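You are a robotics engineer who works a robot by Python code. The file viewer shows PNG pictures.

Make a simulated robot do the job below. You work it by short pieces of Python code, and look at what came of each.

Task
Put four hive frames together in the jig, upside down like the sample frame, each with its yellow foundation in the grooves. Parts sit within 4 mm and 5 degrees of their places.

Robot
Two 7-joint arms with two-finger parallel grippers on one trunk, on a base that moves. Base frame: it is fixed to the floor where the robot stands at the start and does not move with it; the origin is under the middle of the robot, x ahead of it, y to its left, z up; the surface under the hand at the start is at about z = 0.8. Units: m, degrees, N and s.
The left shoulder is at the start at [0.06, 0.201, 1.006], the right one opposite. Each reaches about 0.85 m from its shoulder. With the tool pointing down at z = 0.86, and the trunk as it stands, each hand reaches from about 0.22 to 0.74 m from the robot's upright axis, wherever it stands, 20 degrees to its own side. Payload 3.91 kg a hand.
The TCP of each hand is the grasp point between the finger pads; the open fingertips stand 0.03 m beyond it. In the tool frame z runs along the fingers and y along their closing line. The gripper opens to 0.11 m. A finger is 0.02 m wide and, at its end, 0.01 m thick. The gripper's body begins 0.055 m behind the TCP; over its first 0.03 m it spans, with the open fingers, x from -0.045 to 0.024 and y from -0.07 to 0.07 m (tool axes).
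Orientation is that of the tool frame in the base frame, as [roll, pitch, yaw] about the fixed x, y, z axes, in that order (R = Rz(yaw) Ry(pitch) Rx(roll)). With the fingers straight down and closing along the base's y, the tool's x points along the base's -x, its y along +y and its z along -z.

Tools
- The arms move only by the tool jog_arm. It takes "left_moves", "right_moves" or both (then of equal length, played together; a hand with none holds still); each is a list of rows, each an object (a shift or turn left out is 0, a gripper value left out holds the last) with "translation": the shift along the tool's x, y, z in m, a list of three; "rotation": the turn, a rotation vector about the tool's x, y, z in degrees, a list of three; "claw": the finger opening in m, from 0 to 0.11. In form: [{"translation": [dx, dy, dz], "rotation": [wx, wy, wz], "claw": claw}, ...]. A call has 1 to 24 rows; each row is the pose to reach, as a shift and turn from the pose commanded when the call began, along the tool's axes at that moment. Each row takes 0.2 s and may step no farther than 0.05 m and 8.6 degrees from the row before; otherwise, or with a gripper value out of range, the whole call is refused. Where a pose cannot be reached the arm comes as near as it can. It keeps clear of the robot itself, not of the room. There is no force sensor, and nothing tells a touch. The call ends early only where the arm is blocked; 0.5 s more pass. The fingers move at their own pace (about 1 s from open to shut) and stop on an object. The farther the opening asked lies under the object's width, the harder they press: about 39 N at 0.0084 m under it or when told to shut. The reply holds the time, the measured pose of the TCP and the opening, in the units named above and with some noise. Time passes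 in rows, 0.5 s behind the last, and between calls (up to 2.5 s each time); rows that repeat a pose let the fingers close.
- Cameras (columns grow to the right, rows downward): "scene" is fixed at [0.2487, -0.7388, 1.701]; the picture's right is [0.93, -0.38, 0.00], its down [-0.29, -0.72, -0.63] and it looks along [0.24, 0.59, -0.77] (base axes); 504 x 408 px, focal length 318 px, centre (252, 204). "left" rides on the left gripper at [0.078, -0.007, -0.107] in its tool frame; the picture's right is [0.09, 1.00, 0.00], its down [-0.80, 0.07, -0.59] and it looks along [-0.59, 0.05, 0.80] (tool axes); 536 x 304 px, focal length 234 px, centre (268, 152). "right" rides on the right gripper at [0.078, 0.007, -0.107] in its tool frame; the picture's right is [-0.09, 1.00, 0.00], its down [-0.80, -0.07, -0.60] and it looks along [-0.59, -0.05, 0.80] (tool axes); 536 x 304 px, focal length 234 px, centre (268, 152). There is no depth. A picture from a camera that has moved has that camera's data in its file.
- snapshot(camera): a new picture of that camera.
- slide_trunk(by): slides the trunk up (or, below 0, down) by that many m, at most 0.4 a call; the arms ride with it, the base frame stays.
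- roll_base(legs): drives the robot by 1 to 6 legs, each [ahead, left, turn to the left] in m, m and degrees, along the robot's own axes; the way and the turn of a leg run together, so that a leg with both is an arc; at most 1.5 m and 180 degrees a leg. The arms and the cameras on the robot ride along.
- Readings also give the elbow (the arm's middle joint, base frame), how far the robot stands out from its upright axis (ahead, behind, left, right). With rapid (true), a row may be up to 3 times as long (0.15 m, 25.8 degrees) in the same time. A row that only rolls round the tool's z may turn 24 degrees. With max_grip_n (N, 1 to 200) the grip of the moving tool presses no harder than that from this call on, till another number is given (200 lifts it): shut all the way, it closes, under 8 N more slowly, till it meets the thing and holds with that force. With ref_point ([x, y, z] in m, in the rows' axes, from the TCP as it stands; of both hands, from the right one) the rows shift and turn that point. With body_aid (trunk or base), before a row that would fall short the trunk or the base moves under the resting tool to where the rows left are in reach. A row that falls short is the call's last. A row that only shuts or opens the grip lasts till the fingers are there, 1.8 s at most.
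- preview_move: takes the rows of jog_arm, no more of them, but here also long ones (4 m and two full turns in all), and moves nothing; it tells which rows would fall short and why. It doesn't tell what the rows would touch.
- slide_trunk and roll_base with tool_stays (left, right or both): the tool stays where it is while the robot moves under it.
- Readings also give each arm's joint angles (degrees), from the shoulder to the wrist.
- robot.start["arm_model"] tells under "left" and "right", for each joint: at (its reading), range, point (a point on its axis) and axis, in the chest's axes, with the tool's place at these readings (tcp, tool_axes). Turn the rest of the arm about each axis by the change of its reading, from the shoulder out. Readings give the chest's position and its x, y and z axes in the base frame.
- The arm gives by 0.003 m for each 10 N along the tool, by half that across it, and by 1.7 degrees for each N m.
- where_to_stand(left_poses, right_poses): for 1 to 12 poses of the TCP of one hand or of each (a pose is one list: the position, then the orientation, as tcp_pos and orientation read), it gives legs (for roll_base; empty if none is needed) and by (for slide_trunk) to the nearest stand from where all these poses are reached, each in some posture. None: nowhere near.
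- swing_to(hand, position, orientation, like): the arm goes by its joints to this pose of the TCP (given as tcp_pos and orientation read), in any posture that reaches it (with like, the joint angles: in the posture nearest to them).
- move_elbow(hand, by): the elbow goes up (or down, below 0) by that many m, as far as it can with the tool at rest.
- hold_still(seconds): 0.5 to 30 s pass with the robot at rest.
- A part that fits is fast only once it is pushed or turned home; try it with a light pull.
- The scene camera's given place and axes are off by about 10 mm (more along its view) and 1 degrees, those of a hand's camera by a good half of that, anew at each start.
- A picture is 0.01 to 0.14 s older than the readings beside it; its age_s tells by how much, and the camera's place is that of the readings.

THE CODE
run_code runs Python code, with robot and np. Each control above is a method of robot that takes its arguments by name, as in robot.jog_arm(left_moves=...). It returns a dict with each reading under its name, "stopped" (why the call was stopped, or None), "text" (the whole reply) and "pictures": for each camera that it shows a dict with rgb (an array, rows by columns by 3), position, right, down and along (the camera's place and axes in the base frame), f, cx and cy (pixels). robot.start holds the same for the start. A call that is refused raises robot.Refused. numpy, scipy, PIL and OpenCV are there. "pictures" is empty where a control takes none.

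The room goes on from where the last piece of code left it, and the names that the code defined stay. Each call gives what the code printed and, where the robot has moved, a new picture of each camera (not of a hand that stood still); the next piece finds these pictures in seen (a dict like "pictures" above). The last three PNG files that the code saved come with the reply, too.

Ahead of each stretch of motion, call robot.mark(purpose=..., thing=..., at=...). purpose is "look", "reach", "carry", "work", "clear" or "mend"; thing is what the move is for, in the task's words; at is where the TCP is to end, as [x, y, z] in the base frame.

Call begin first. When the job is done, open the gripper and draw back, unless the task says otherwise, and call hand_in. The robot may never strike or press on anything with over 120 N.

Request:
begin()

```text
The code runs in /workdir/runs/start0.
time_s: 0.0
left_tcp_pos: [0.4042, 0.3156, 1.0696]
left_orientation: [180.0, -0.1, -180.0]
left_width: 0.11
left_joint angles: [0.4, 5.8, -2.3, 92.3, -20.0, 81.5, 0.3]
left_elbow: [0.0932, 0.317, 1.322]
right_tcp_pos: [0.3662, -0.0888, 1.1122]
right_orientation: [179.9, -0.1, -179.9]
right_width: 0.1099
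right_joint angles: [-29.1, 11.9, 6.9, 92.3, -17.5, 88.1, 38.5]
right_elbow: [0.121, -0.2803, 1.3269]
trunk travel left (down, up): [-0.45, 0.14]
robot x, y, heading: [-0.0018, 0.0001, -0.2]
stands out: [0.449, 0.287, 0.386, 0.357]
chest position: [0.0016, 0.0004, 1.006]
chest axes: [[1.0, 0.0, -0.0013], [0.0, 1.0, -0.0004], [0.0013, 0.0004, 1.0]]
at 0 s; pictures: scene, right, left
```

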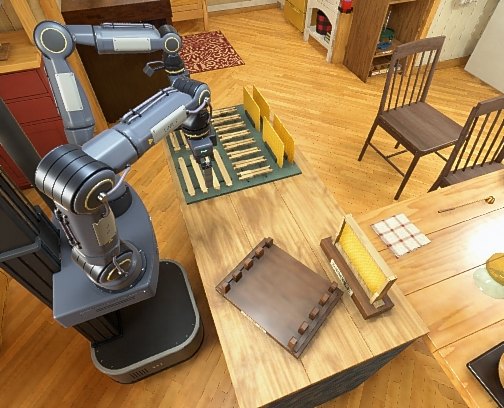

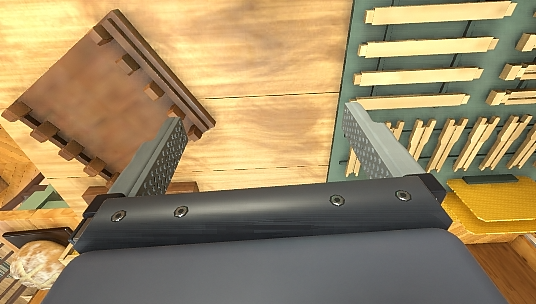

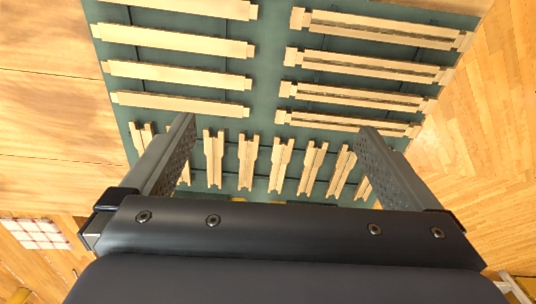

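```python
import numpy as np, cv2, json
from PIL import Image
st=robot.start
print(st.keys())
for k,v in st['pictures'].items():
    print(k,{a:(b if a!='rgb' else b.shape) for a,b in v.items()})
print(json.dumps(st['arm_model'],default=lambda o: np.array(o).tolist()))
def crop(p,box,s,name):
    im=p['rgb'] if isinstance(p,dict) else p
    x0,y0,x1,y1=box
    c=cv2.resize(np.ascontiguousarray(im[y0:y1,x0:x1]),None,fx=s,fy=s,interpolation=cv2.INTER_CUBIC)
    Image.fromarray(c).save(name)
P=st['pictures']
crop(P['scene'],(200,200,410,370),6,'a.png')
crop(P['scene'],(150,70,320,215),7,'b.png')
crop(P['left'],(60,0,500,220),3,'c.png')
```

```text
dict_keys(['stopped', 'text', 'time_s', 'left_tcp_pos', 'left_orientation', 'left_width', 'left_joint angles', 'left_elbow', 'right_tcp_pos', 'right_orientation', 'right_width', 'right_joint angles', 'right_elbow', 'trunk travel left (down, up)', 'robot x, y, heading', 'stands out', 'chest position', 'chest axes', 'pictures', 'arm_model'])
scene {'position': array([ 0.2487, -0.7388,  1.701 ]), 'right': array([ 0.9255, -0.3788,  0.    ]), 'down': array([-0.2931, -0.7161, -0.6335]), 'along': array([ 0.24  ,  0.5863, -0.7738]), 'f': 318.3, 'cx': 252.0, 'cy': 204.0, 'age_s': 0.134, 'rgb': (408, 504, 3)}
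right {'position': array([ 0.2878, -0.0807,  1.2207]), 'right': array([ 8.830e-02,  9.961e-01, -1.000e-04]), 'down': array([ 0.8012, -0.071 ,  0.5942]), 'along': array([ 0.5918, -0.0525, -0.8043]), 'f': 233.8, 'cx': 268.0, 'cy': 152.0, 'age_s': 0.135, 'rgb': (304, 536, 3)}
left {'position': array([0.3272, 0.3079, 1.1754]), 'right': array([-8.870e-02,  9.961e-01,  3.000e-04]), 'down': array([0.8022, 0.0713, 0.5928]), 'along': array([ 0.5905,  0.0527, -0.8053]), 'f': 233.8, 'cx': 268.0, 'cy': 152.0, 'age_s': 0.11, 'rgb': (304, 536, 3)}
{"left": {"at": [0.35, 5.76, -2.27, 92.33, -20.03, 81.48, 0.32], "range": [[-129.0, 129.0], [-84.0, 118.0], [-147.0, 147.0], [2.0, 152.0], [-164.0, 164.0], [-115.0, 115.0], [-172.0, 172.0]], "point": [[0.0589, 0.1459, -0.1508], [0.0587, 0.201, 0.0004], [0.0687, 0.2356, 0.0952], [0.0922, 0.3164, 0.3163], [0.191, 0.3158, 0.3017], [0.4008, 0.3147, 0.2706], [0.4009, 0.3147, 0.2006]], "axis": [[-0.0012, 0.3425, 0.9395], [-0.0057, 0.9395, -0.3425], [-0.0992, -0.3414, -0.9347], [-0.045, 0.9399, -0.3385], [-0.9892, 0.0054, 0.1465], [0.0055, 1.0, 0.0004], [-0.0016, -0.0004, 1.0]], "slides": [false, false, false, false, false, false, false], "tcp": [0.4012, 0.3148, 0.0656], "tool_axes": [[-1.0, -0.0001, -0.0016], [-0.0001, 1.0, 0.0004], [0.0016, 0.0004, -1.0]]}, "right": {"at": [-29.06, 11.9, 6.93, 92.34, -17.55, 88.07, 38.47], "range": [[-129.0, 129.0], [-84.0, 118.0], [-147.0, 147.0], [2.0, 152.0], [-164.0, 164.0], [-115.0, 115.0], [-172.0, 172.0]], "point": [[0.0589, -0.1466, -0.1509], [0.0587, -0.2018, 0.0002], [0.0768, -0.2264, 0.0969], [0.1192, -0.2836, 0.3226], [0.1973, -0.2215, 0.3194], [0.3633, -0.0896, 0.3126], [0.3634, -0.0895, 0.2426]], "axis": [[0.0012, 0.3433, -0.9392], [-0.4862, 0.821, 0.2994], [0.1789, -0.2419, 0.9537], [-0.5858, 0.7526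, 0.3008], [0.7825, 0.6218, -0.032], [-0.6222, 0.7829, -0.0006], [0.0017, 0.0005, -1.0]], "slides": [false, false, false, false, false, false, false], "tcp": [0.3636, -0.0895, 0.1076], "tool_axes": [[-1.0, -0.0001, -0.0017], [-0.0001, 1.0, 0.0005], [0.0017, 0.0005, -1.0]]}}
at 0 s; pictures: a.png, b.png, c.png
```

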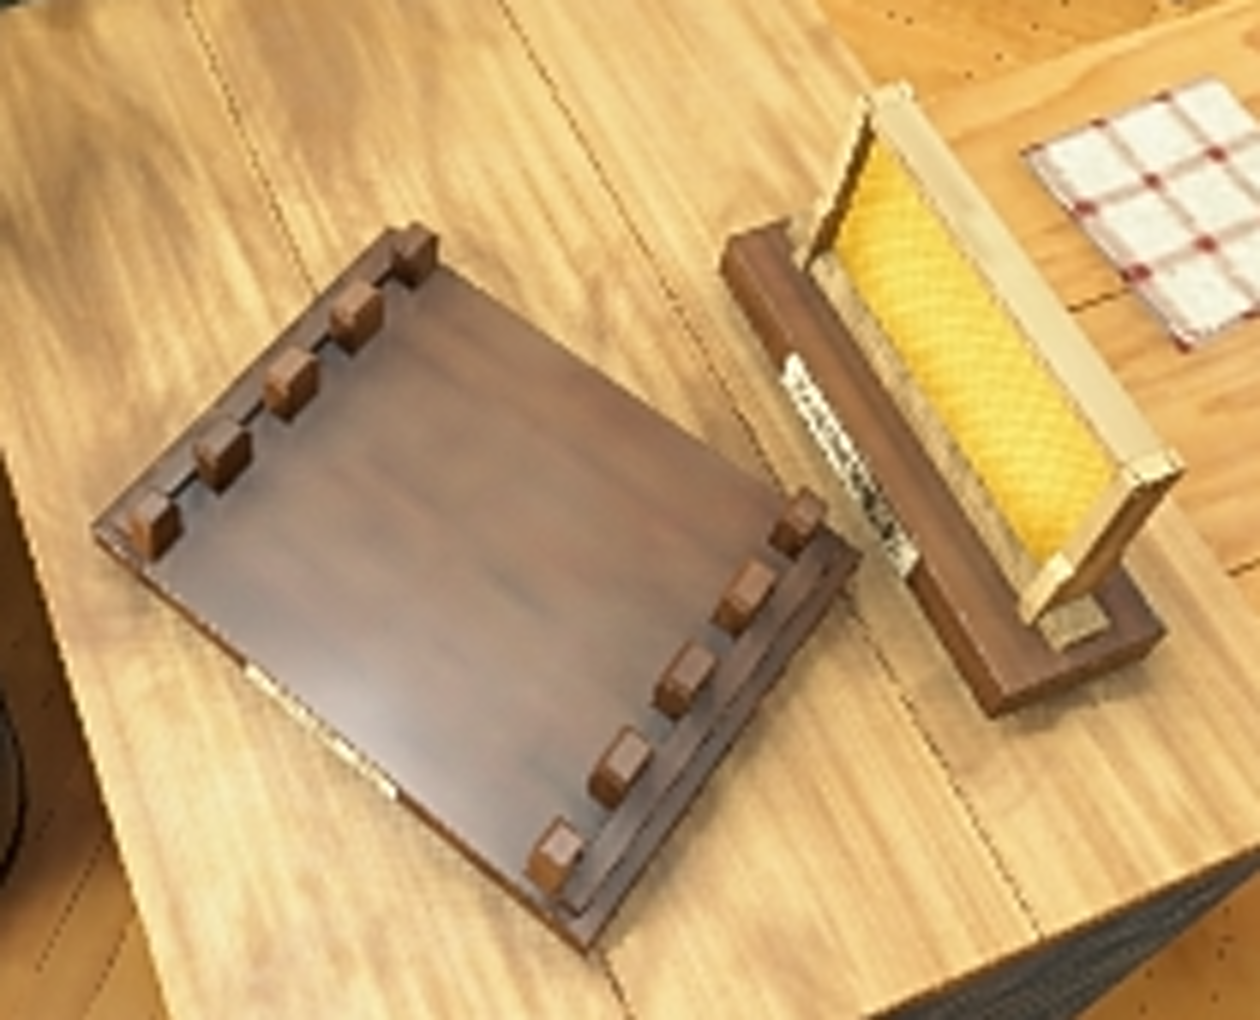

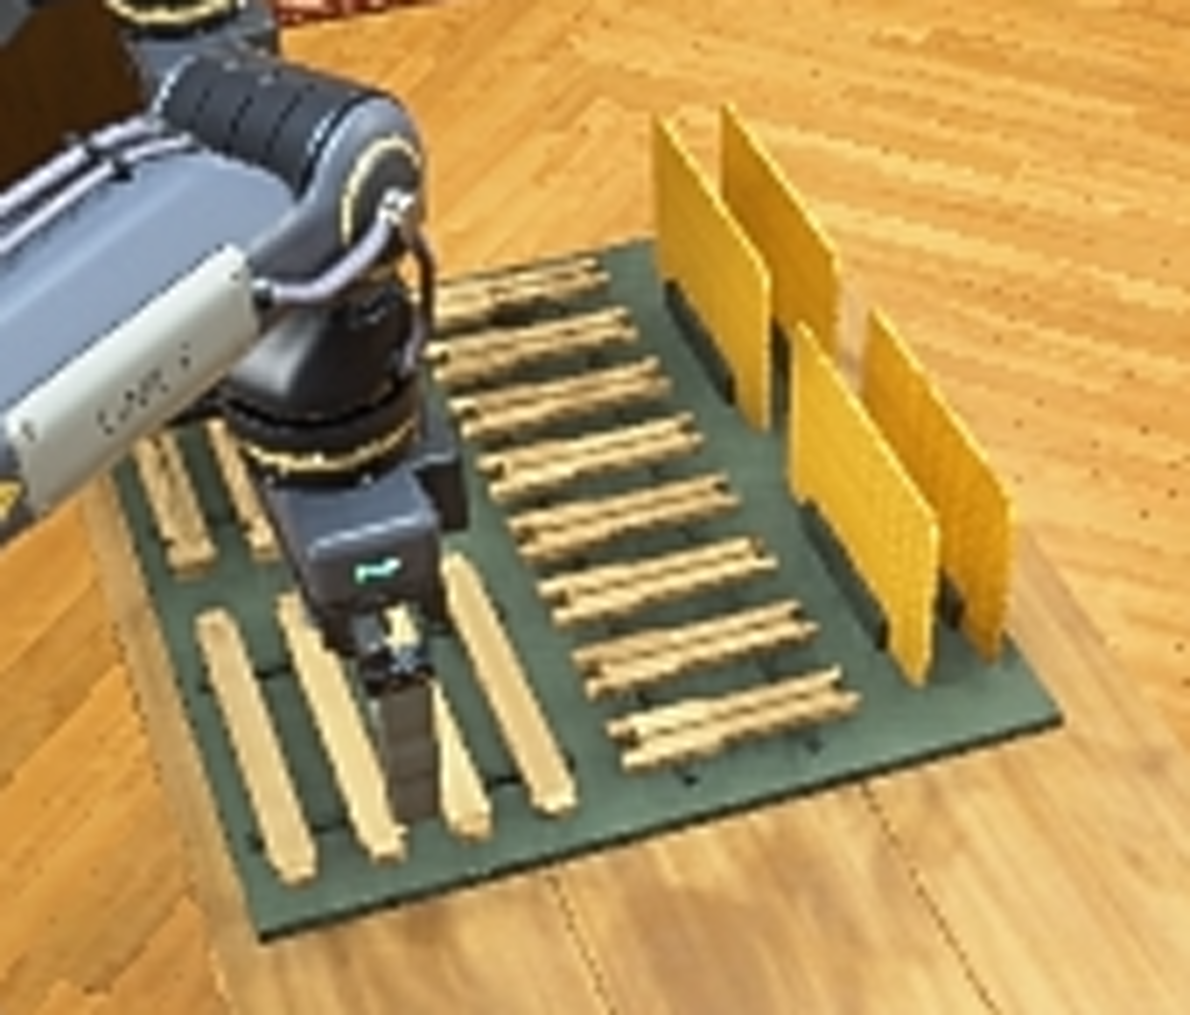

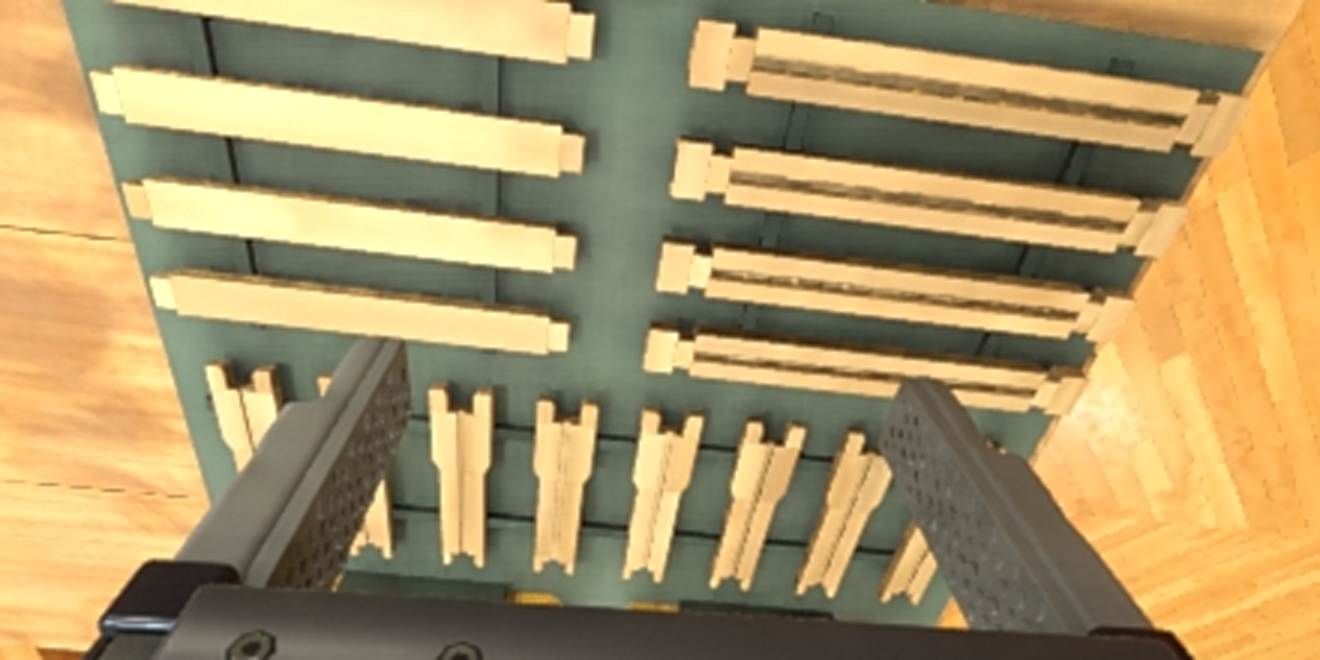

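```python
from scipy.spatial.transform import Rotation as Rot
np.set_printoptions(precision=4,suppress=True,linewidth=160)
def ray(p,u,v):
    d=np.array(p['along'])+np.array(p['right'])*(u-p['cx'])/p['f']+np.array(p['down'])*(v-p['cy'])/p['f']
    return d
def onz(p,u,v,z):
    d=ray(p,u,v); o=np.array(p['position']); return o+d*(z-o[2])/d[2]
def proj(p,X):
    X=np.asarray(X,float)-np.array(p['position'])
    zc=X@np.array(p['along'])
    return np.stack([p['cx']+p['f']*(X@np.array(p['right']))/zc,p['cy']+p['f']*(X@np.array(p['down']))/zc],-1)
def ortho(p,xr,yr,z,res=0.001,name=None,grid=0.05):
    # picture: up = +x, left = +y
    xs=np.arange(xr[1],xr[0],-res); ys=np.arange(yr[1],yr[0],-res)
    X=np.stack([*np.meshgrid(xs,ys,indexing='ij'),np.full((len(xs),len(ys)),z)],-1)
    uv=(proj(p,X)-0.5).astype(np.float32)
    im=cv2.remap(np.ascontiguousarray(p['rgb']),uv[...,0],uv[...,1],cv2.INTER_CUBIC)
    if grid:
        for gx in np.arange(np.ceil(xr[0]/grid)*grid,xr[1],grid):
            r=int(round((xr[1]-gx)/res)); cv2.line(im,(0,r),(12,r),(0,0,255),1); cv2.putText(im,'%.2f'%gx,(14,r+4),0,0.4,(0,0,255),1)
            for gy in np.arange(np.ceil(yr[0]/grid)*grid,yr[1],grid):
                c=int(round((yr[1]-gy)/res)); cv2.drawMarker(im,(c,r),(0,0,255),cv2.MARKER_CROSS,5,1)
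        for gy in np.arange(np.ceil(yr[0]/grid)*grid,yr[1],grid):
            c=int(round((yr[1]-gy)/res)); cv2.putText(im,'%.2f'%gy,(c-16,14),0,0.4,(0,0,255),1)
    if name: Image.fromarray(im).save(name)
    return im
ortho(P['scene'],(0.2,0.95),(-0.75,0.7),0.81,0.001,'a.png')
ortho(P['left'],(0.25,0.8),(0.0,0.65),0.82,0.0006,'b.png')
ortho(P['right'],(0.25,0.85),(-0.6,0.4),0.82,0.0008,'c.png')
```

```text
at 0 s; pictures: a.png, b.png, c.png
```

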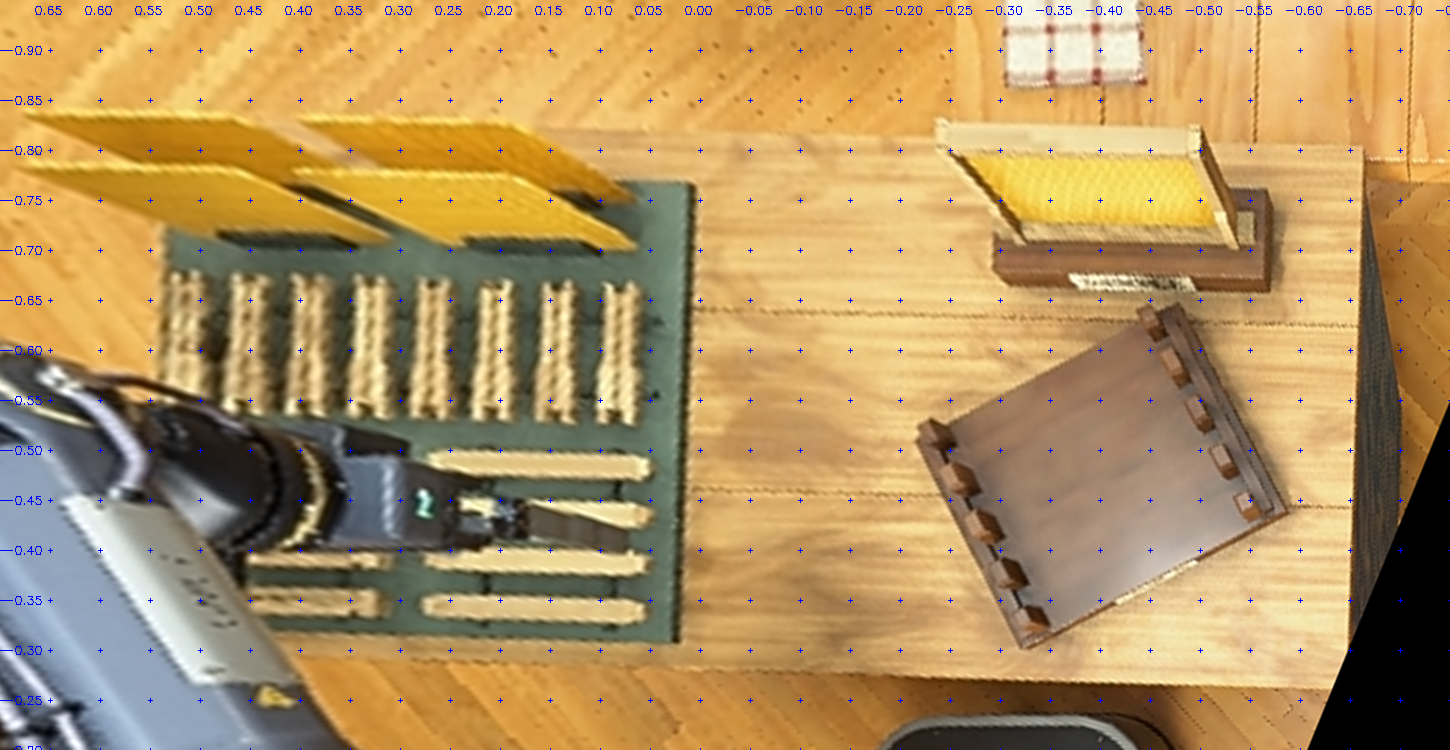

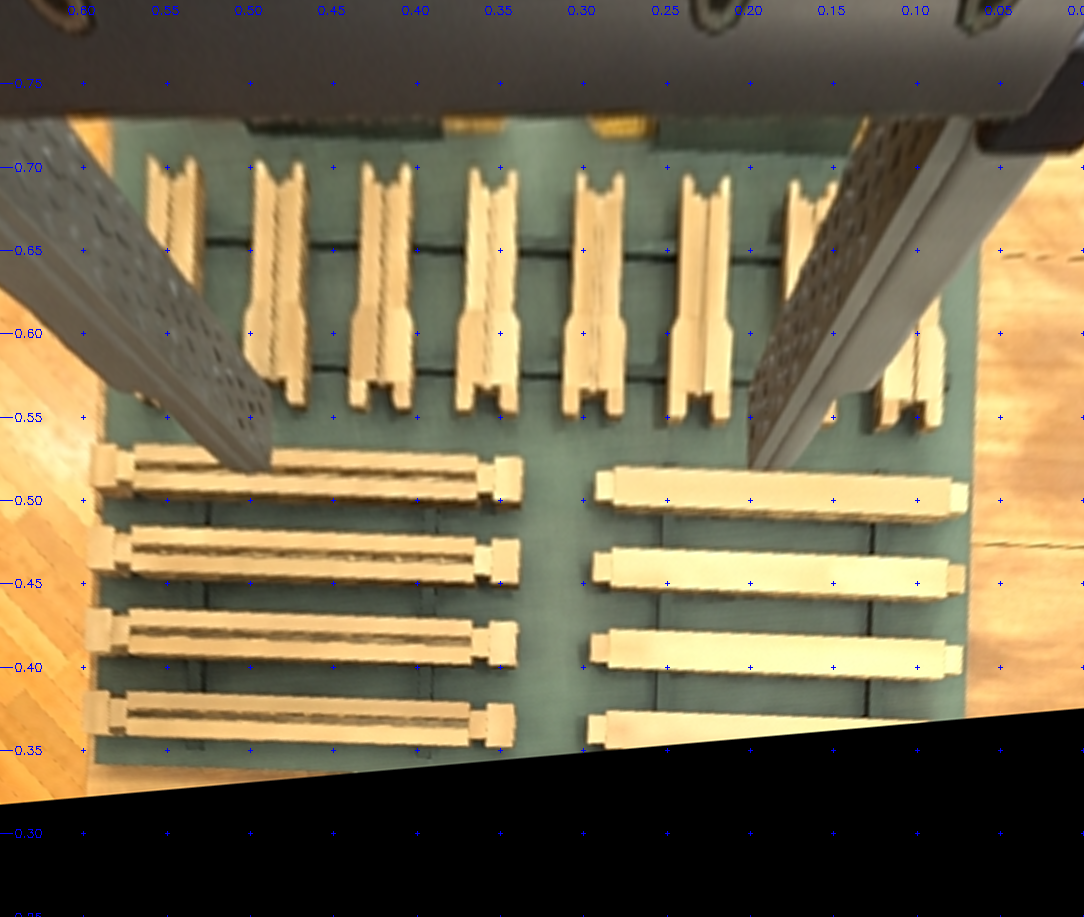

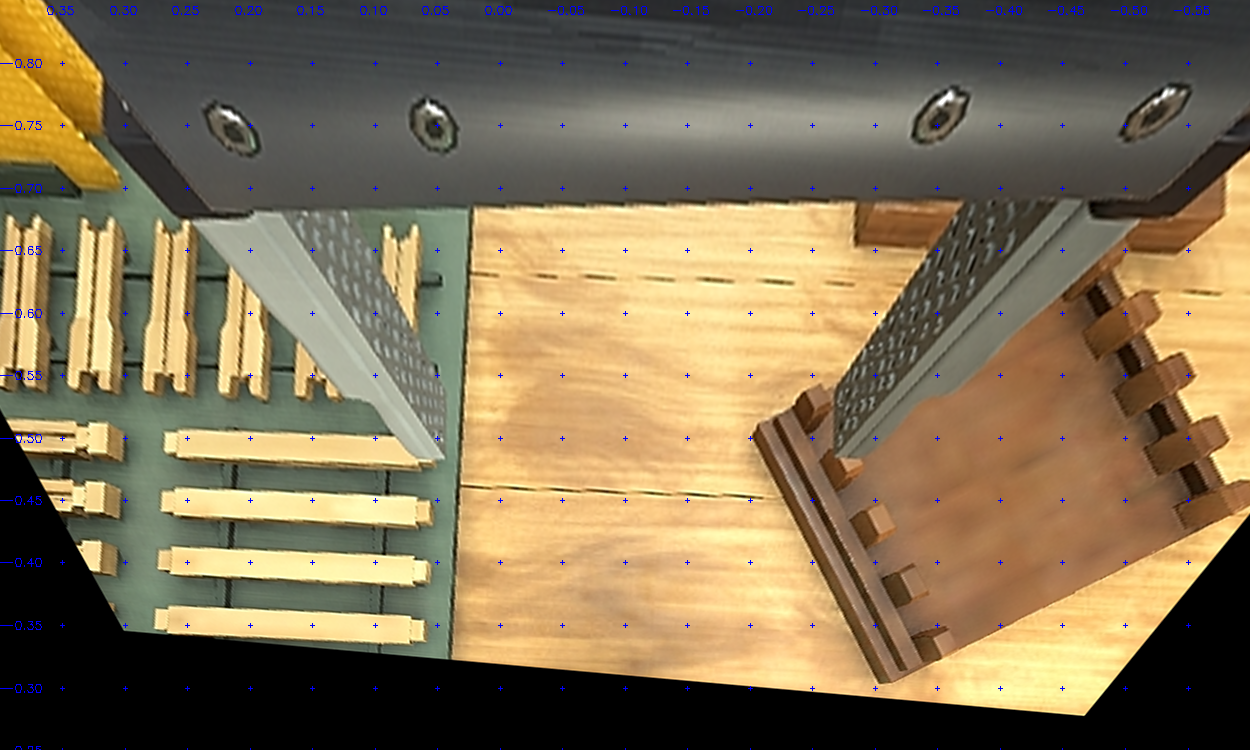

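```python
import time,datetime
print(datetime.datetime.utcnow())
t0=time.time()
rs=[]
for c in ['left','right','scene']:
    for i in range(4):
        r=robot.snapshot(camera=c); rs.append(r)
print(time.time()-t0)
print(rs[0]['text'])
for r in rs: print(r['time_s'],r.get('left_tcp_pos'),r.get('left_orientation'),r.get('right_tcp_pos'),r.get('right_orientation'),r.get('robot x, y, heading'),r.get('chest position'),[ (k,v['position'],v['along']) for k,v in r['pictures'].items()])
A={}
for c in ['left','right','scene']:
    ims=[r['pictures'][c]['rgb'].astype(float) for r in rs if c in r['pictures']]
    print(c,np.std(ims,0).mean())
    A[c]=dict(P[c]); A[c]['rgb']=np.mean(ims,0).round().astype(np.uint8)
crop(A['left'],(0,0,536,304),3,'a.png')
crop(A['right'],(0,0,536,304),3,'b.png')
crop(A['scene'],(0,0,504,408),3,'c.png')
```

```text
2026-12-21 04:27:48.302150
5.183247089385986
taken
Traceback (most recent call last):
  File "code3", line 11, in <module>
    for r in rs: print(r['time_s'],r.get('left_tcp_pos'),r.get('left_orientation'),r.get('right_tcp_pos'),r.get('right_orientation'),r.get('robot x, y, heading'),r.get('chest position'),[ (k,v['position'],v['along']) for k,v in r['pictures'].items()])
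                       ~^^^^^^^^^^
KeyError: 'time_s'
at 0 s; pictures: none, as the robot has not moved
```

```python
print(rs[0].keys())
for r in rs: print([ (k,v['position'],v['along'],v['age_s']) for k,v in r['pictures'].items()])
A={}
for c in ['left','right','scene']:
    ims=[r['pictures'][c]['rgb'].astype(float) for r in rs if c in r['pictures']]
    print(c,np.std(ims,0).mean())
    A[c]=dict(P[c]); A[c]['rgb']=np.mean(ims,0).round().astype(np.uint8)
crop(A['left'],(0,0,536,304),3,'a.png')
crop(A['right'],(0,0,536,304),3,'b.png')
crop(A['scene'],(0,0,504,408),3,'c.png')
```

```text
dict_keys(['stopped', 'text', 'taken', 'pictures'])
[('left', array([0.3272, 0.3079, 1.1754]), array([ 0.5905,  0.0527, -0.8053]), 0.11)]
[('left', array([0.3272, 0.3079, 1.1754]), array([ 0.5905,  0.0527, -0.8053]), 0.11)]
[('left', array([0.3272, 0.3079, 1.1754]), array([ 0.5905,  0.0527, -0.8053]), 0.11)]
[('left', array([0.3272, 0.3079, 1.1754]), array([ 0.5905,  0.0527, -0.8053]), 0.11)]
[('right', array([ 0.2878, -0.0807,  1.2207]), array([ 0.5918, -0.0525, -0.8043]), 0.135)]
[('right', array([ 0.2878, -0.0807,  1.2207]), array([ 0.5918, -0.0525, -0.8043]), 0.135)]
[('right', array([ 0.2878, -0.0807,  1.2207]), array([ 0.5918, -0.0525, -0.8043]), 0.135)]
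[('right', array([ 0.2878, -0.0807,  1.2207]), array([ 0.5918, -0.0525, -0.8043]), 0.135)]
[('scene', array([ 0.2487, -0.7388,  1.701 ]), array([ 0.24  ,  0.5863, -0.7738]), 0.134)]
[('scene', array([ 0.2487, -0.7388,  1.701 ]), array([ 0.24  ,  0.5863, -0.7738]), 0.134)]
[('scene', array([ 0.2487, -0.7388,  1.701 ]), array([ 0.24  ,  0.5863, -0.7738]), 0.134)]
[('scene', array([ 0.2487, -0.7388,  1.701 ]), array([ 0.24  ,  0.5863, -0.7738]), 0.134)]
left 4.409044927497109
right 3.7725902617003513
scene 0.6023541311525159
at 0 s; pictures: a.png, b.png, c.png
```

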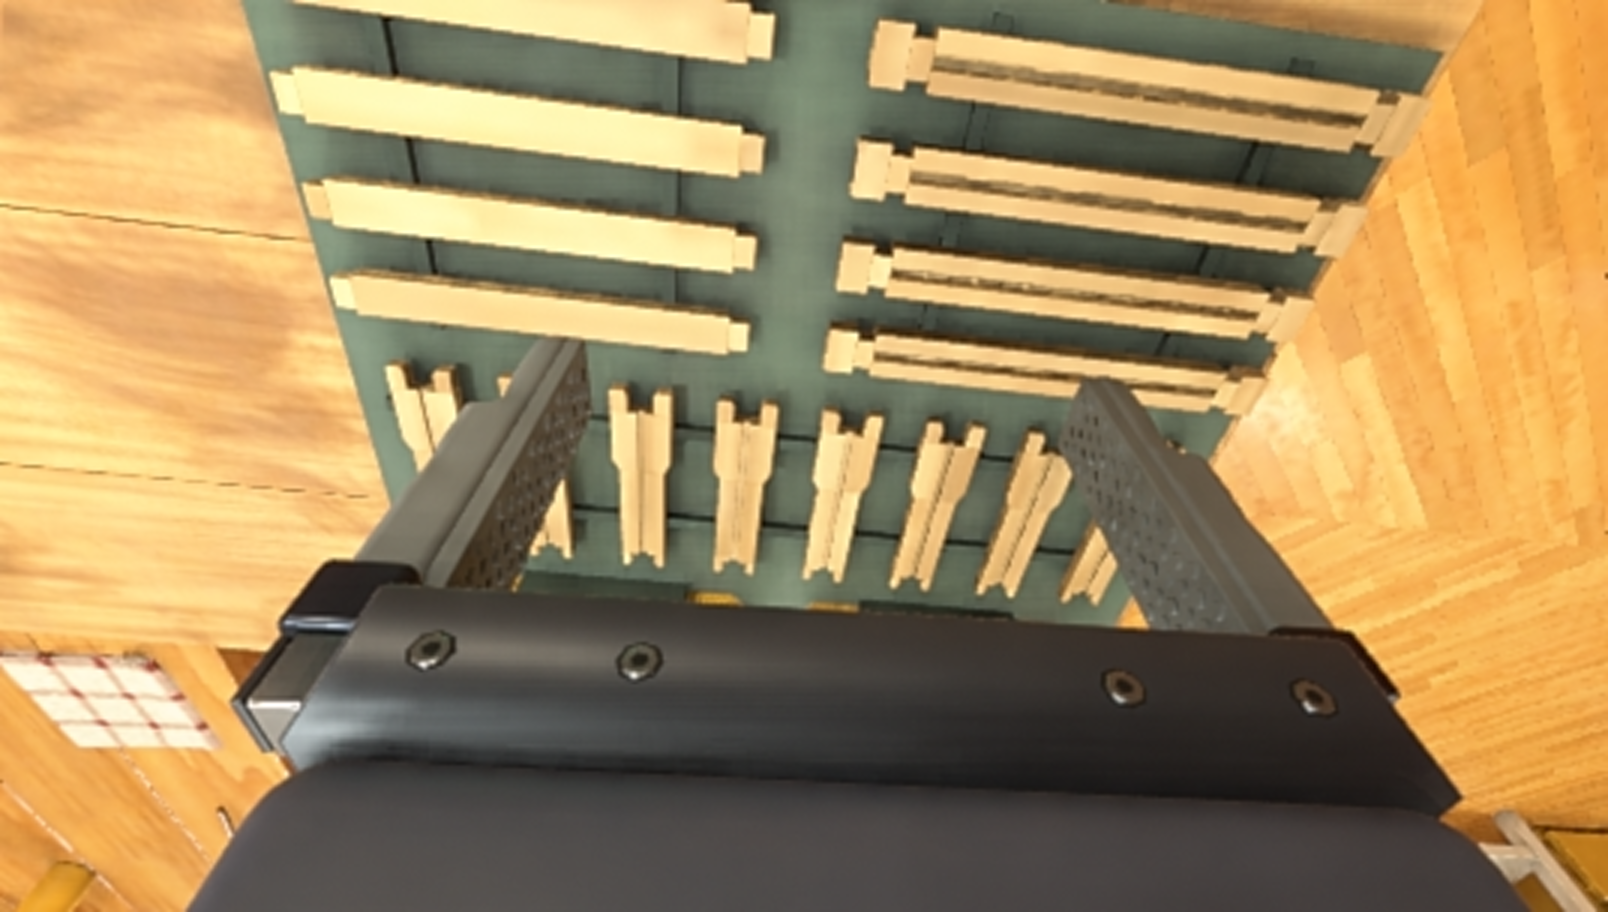

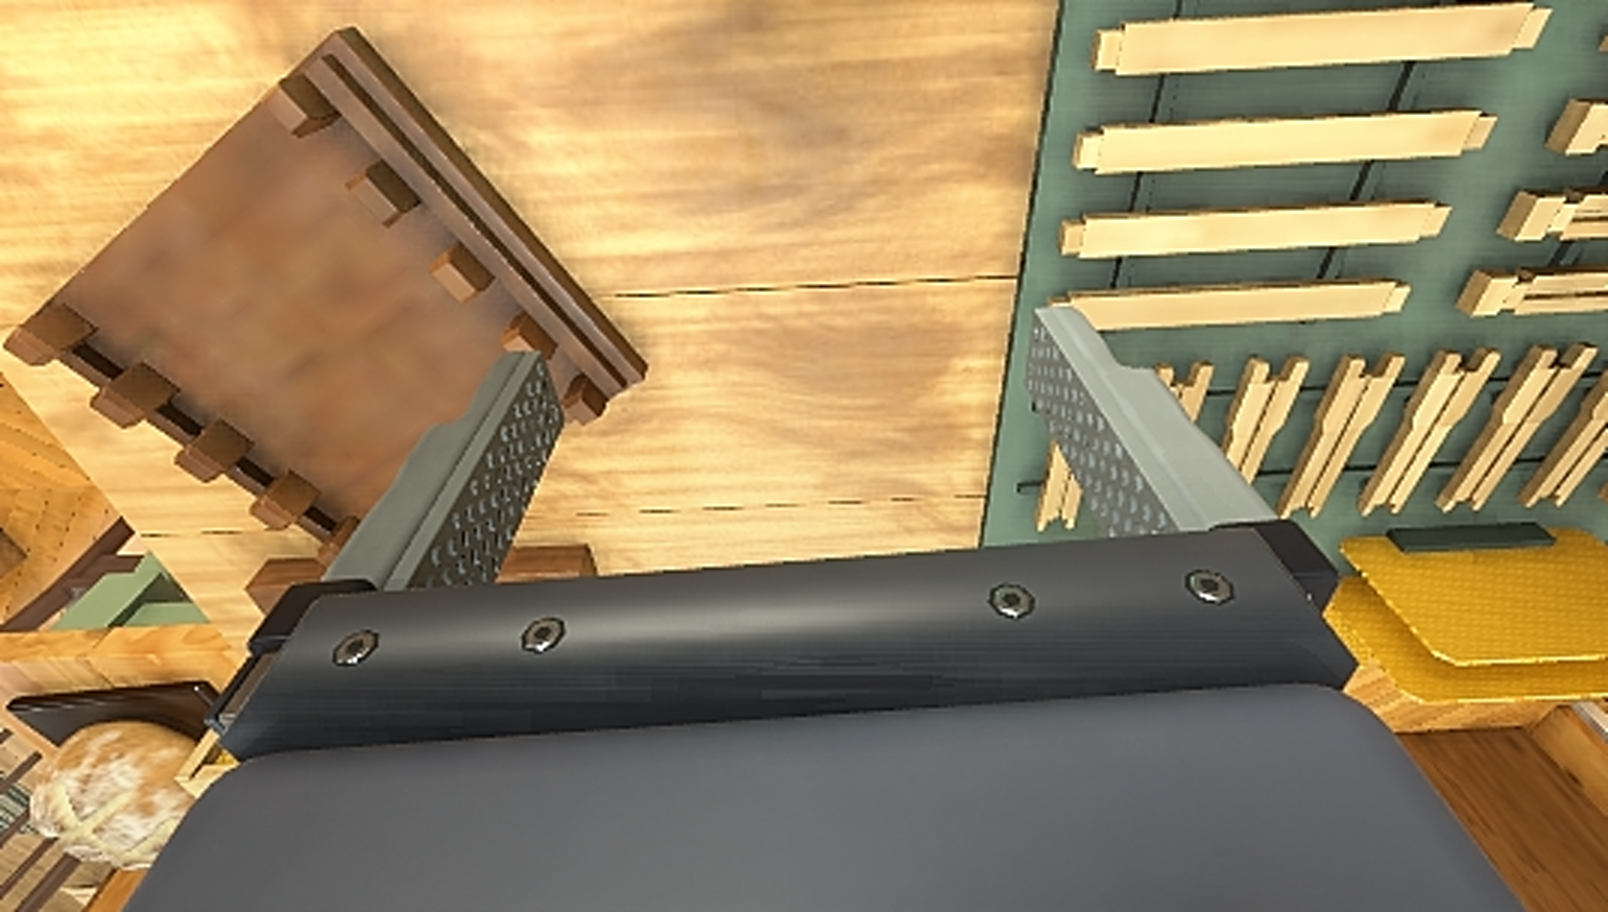

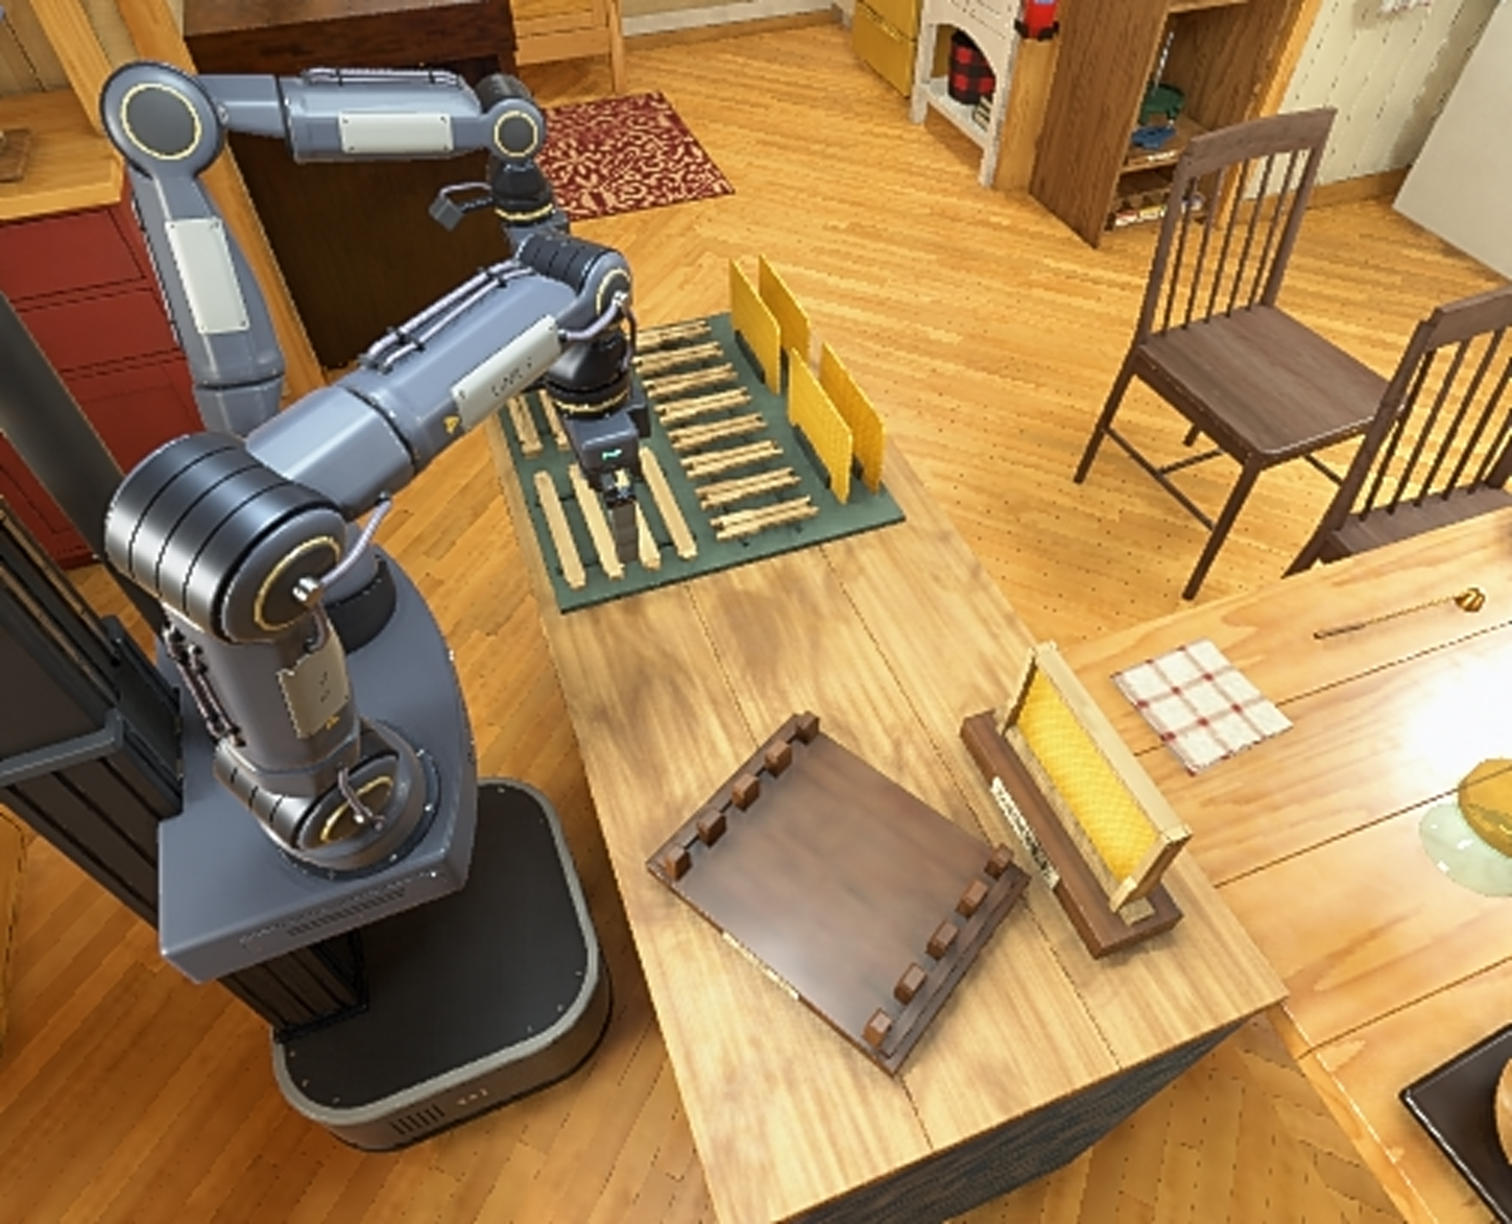

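```python
AM=st['arm_model']
def rotv(axis,ang):
    return Rot.from_rotvec(np.array(axis)/np.linalg.norm(axis)*ang).as_matrix()
class Arm:
    def __init__(s,m):
        s.q0=np.radians(m['at']); s.rng=np.radians(m['range']); s.pt=np.array(m['point']); s.ax=np.array(m['axis']); s.ax/=np.linalg.norm(s.ax,axis=1)[:,None]
        s.tcp=np.array(m['tcp']); s.R0=np.array(m['tool_axes']).T
        s.K=[np.array([[0,-a[2],a[1]],[a[2],0,-a[0]],[-a[1],a[0],0]]) for a in s.ax]
    def fk(s,q,full=False):
        R=np.eye(3); t=np.zeros(3); pts=[]; axs=[]
        for i in range(7):
            pts.append(R@s.pt[i]+t); axs.append(R@s.ax[i])
            a=q[i]-s.q0[i]; K=s.K[i]; Ri=np.eye(3)+np.sin(a)*K+(1-np.cos(a))*K@K
            t=t+R@(s.pt[i]-Ri@s.pt[i]); R=R@Ri
        p=R@s.tcp+t; Rt=R@s.R0
        return (p,Rt,np.array(pts),np.array(axs)) if full else (p,Rt)
    def ik(s,p,R,q,iters=60,pull=0.0):
        q=q.copy()
        for it in range(iters):
            pc,Rc,pts,axs=s.fk(q,True)
            e=np.r_[p-pc,0.3*Rot.from_matrix(R@Rc.T).as_rotvec()]
            if np.linalg.norm(e)<1e-5: break
            J=np.r_[np.cross(axs,pc-pts).T,0.3*axs.T]
            free=np.ones(7,bool)
            for k in range(3):
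                Jf=J*free
                dq=Jf.T@np.linalg.solve(Jf@Jf.T+1e-4*np.eye(6),e)
                hit=((q+dq<s.rng[:,0]+0.04)&(dq<0))|((q+dq>s.rng[:,1]-0.04)&(dq>0))
                if not (hit&free).any(): break
                free&=~hit
            n=np.abs(dq).max()
            if n>0.3: dq*=0.3/n
            q=np.clip(q+dq,s.rng[:,0]+0.035,s.rng[:,1]-0.035)
        return q,np.linalg.norm(e)
ARM={h:Arm(AM[h]) for h in ['left','right']}
for h in ARM:
    a=ARM[h]; print(h,a.fk(np.radians(st[h+'_joint angles']))[0]+st['chest position'],st[h+'_tcp_pos'],np.linalg.norm(a.pt[3]-a.pt[1]),np.linalg.norm(a.pt[5]-a.pt[3]),np.linalg.norm(a.tcp-a.pt[5]))
ortho(A['scene'],(-0.4,0.45),(-0.5,0.5),0.25,0.001,'a.png')
ortho(A['scene'],(-0.4,0.45),(-0.5,0.5),0.83,0.001,'b.png')
for c in ['left','right']:
    for r in rs:
        if c in r['pictures']:
            g0=cv2.cvtColor(P[c]['rgb'],cv2.COLOR_RGB2GRAY).astype(np.float32)[:170]; g1=cv2.cvtColor(r['pictures'][c]['rgb'],cv2.COLOR_RGB2GRAY).astype(np.float32)[:170]
            print(c,cv2.phaseCorrelate(g0,g1),np.abs(g0-g1).mean(),g1.mean())
```

```text
left [0.4028 0.3155 1.0714] [0.4042, 0.3156, 1.0696] 0.3379825735152628 0.3119700947206318 0.20500041463372703
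right [ 0.3651 -0.0889  1.1138] [0.3662, -0.0888, 1.1122] 0.3380728471794208 0.31196283432485994 0.20500024390229393
left ((-0.0018002933089746875, -0.0010704040264357673), 0.9946786085372108) 7.590441 157.5076
left ((-0.001899065054658422, 0.001496065333100205), 0.9956188918141181) 0.73722565 165.16168
left ((0.003133575941546951, -0.005799504747955098), 0.9927299624313543) 4.7841086 169.88095
left ((-0.00040840133158326353, -0.0031599292719164396), 0.9935980662593135) 7.5346136 157.56342
right ((0.003122986927792226, -0.004242807089283929), 0.9983440124252696) 0.7523815 161.31071
right ((0.005045686401217608, -0.0016571956899298357), 0.9990197093987171) 2.160338 163.30548
right ((-0.0005023927562319841, -0.004698568981467588), 0.9985854196744691) 1.3651887 159.90039
right ((0.0029383288198800983, -0.0026214211658555087), 0.9976417421019126) 9.563576 151.60536
at 0 s; pictures: a.png, b.png
```

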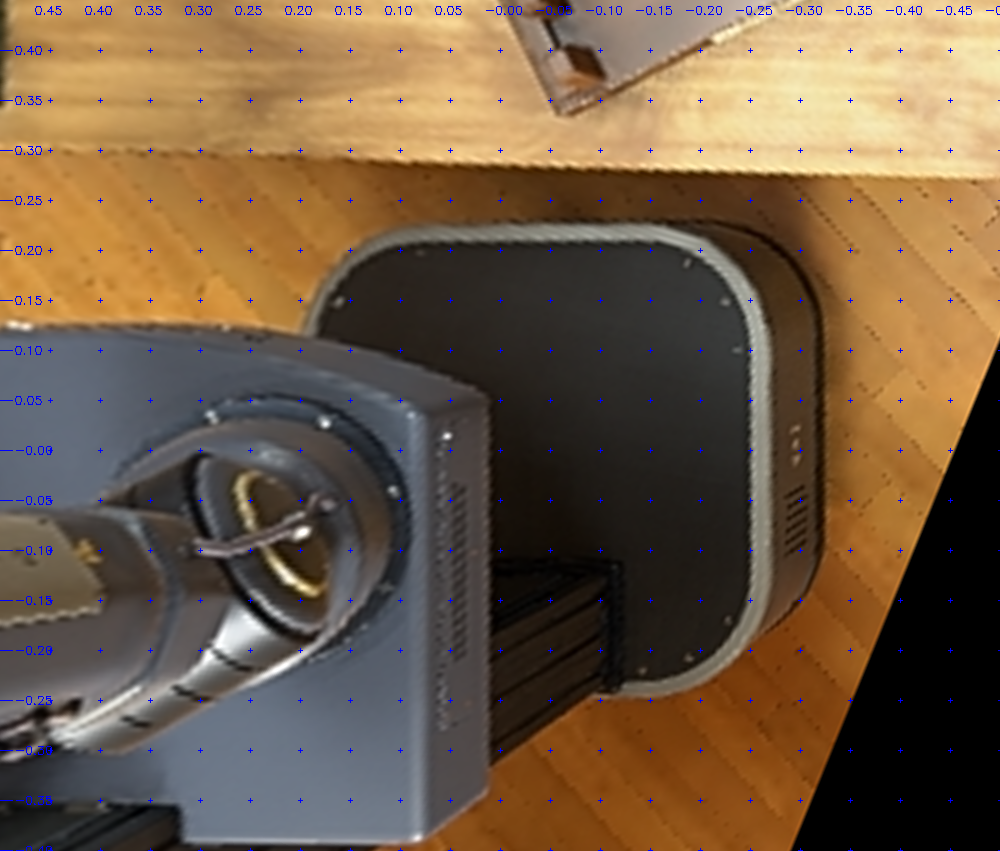

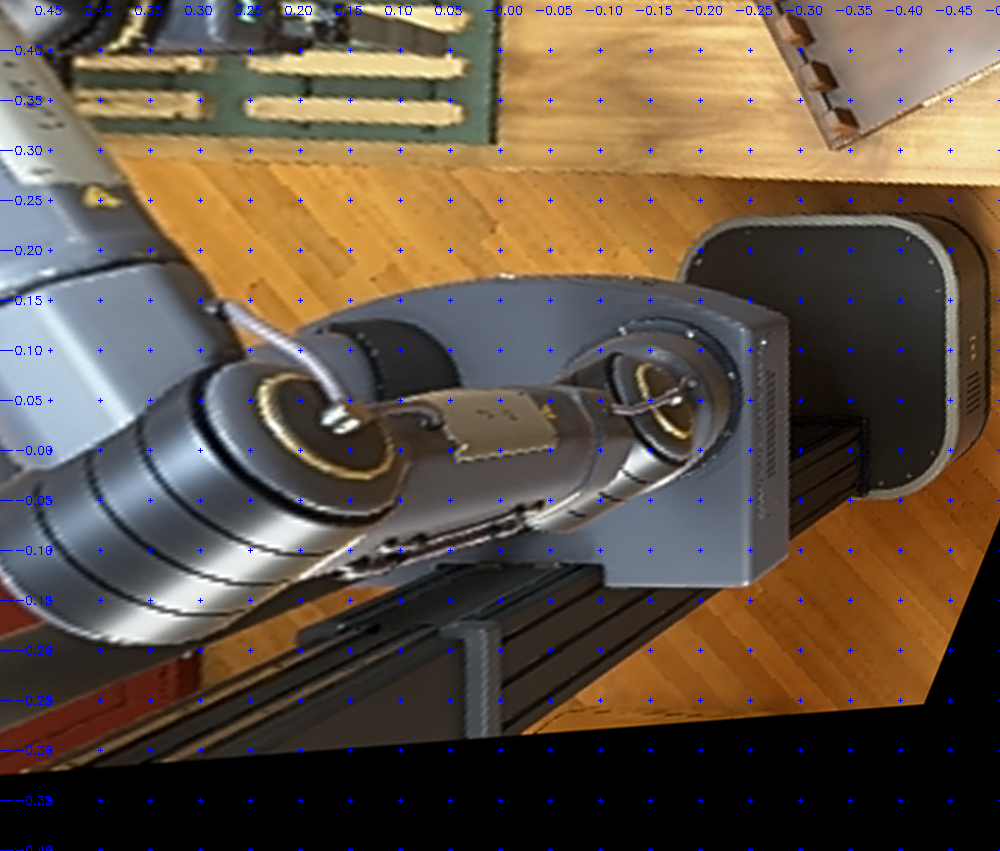

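```python
def Rof(o): return Rot.from_euler('xyz',o,degrees=True).as_matrix()
def eul(R): return Rot.from_matrix(R).as_euler('xyz',degrees=True)
NOM={}
for h in ['left','right']:
    R=Rof(st[h+'_orientation']); t=np.array(st[h+'_tcp_pos']); p=P[h]
    Rc=np.stack([p['right'],p['down'],p['along']],1)
    print(h,R.T@(p['position']-t),'\n',(R.T@Rc).T)
def zoom(p,box,s,name=None,pts=None,segs=None,step=10,gain=1.0):
    im=p['rgb'] if isinstance(p,dict) else p
    x0,y0,x1,y1=box
    c=cv2.resize(np.ascontiguousarray(im[y0:y1,x0:x1]),None,fx=s,fy=s,interpolation=cv2.INTER_CUBIC)
    if gain!=1: c=np.clip(c.astype(float)*gain,0,255).astype(np.uint8)
    T=lambda q:(int(round((q[0]-x0)*s*16-8)),int(round((q[1]-y0)*s*16-8)))
    if step:
        for x in range(int(np.ceil(x0/step))*step,x1,step):
            cv2.line(c,((x-x0)*s,0),((x-x0)*s,6),(0,255,255),1); cv2.putText(c,str(x),((x-x0)*s-10,18),0,0.35,(0,255,255),1)
        for y in range(int(np.ceil(y0/step))*step,y1,step):
            cv2.line(c,(0,(y-y0)*s),(6,(y-y0)*s),(0,255,255),1); cv2.putText(c,str(y),(8,(y-y0)*s+4),0,0.35,(0,255,255),1)
    if segs is not None:
        for a,b in segs:
            if np.abs(np.r_[a,b]).max()<5000: cv2.line(c,T(a),T(b),(255,0,255),1,cv2.LINE_AA,4)
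    if pts is not None:
        for q in pts:
            if np.abs(q).max()<5000: cv2.circle(c,T(q),24,(0,0,255),-1,cv2.LINE_AA,4)
    if name: Image.fromarray(c).save(name)
    return c
def boxsegs(lo,hi):
    c=np.array([[x,y,z] for x in (lo[0],hi[0]) for y in (lo[1],hi[1]) for z in (lo[2],hi[2])])
    return np.array([(c[i],c[j]) for i in range(8) for j in range(i) if bin(i^j).count('1')==1])
ims=[]
for h in ['left','right']:
    R=Rof(st[h+'_orientation']); t=np.array(st[h+'_tcp_pos'])
    S=np.r_[boxsegs([-.01,.055,-.05],[.01,.065,.03]),boxsegs([-.01,-.065,-.05],[.01,-.055,.03])]@R.T+t
    sg=proj(A[h],S)
    a=zoom(A[h],(100,95,210,215),7,segs=sg); b=zoom(A[h],(330,95,440,215),7,segs=sg)
    Image.fromarray(np.hstack([a,b])).save(h+'.png')
```

```text
left [ 0.0772 -0.0077 -0.1057] 
 [[ 0.0887  0.9961 -0.0001]
 [-0.8012  0.0713 -0.5942]
 [-0.5919  0.0527  0.8043]]
right [ 0.0786  0.0084 -0.1083] 
 [[-0.09    0.9959  0.0017]
 [-0.8    -0.0714 -0.5957]
 [-0.5931 -0.0549  0.8032]]
at 0 s; pictures: left.png, right.png
```

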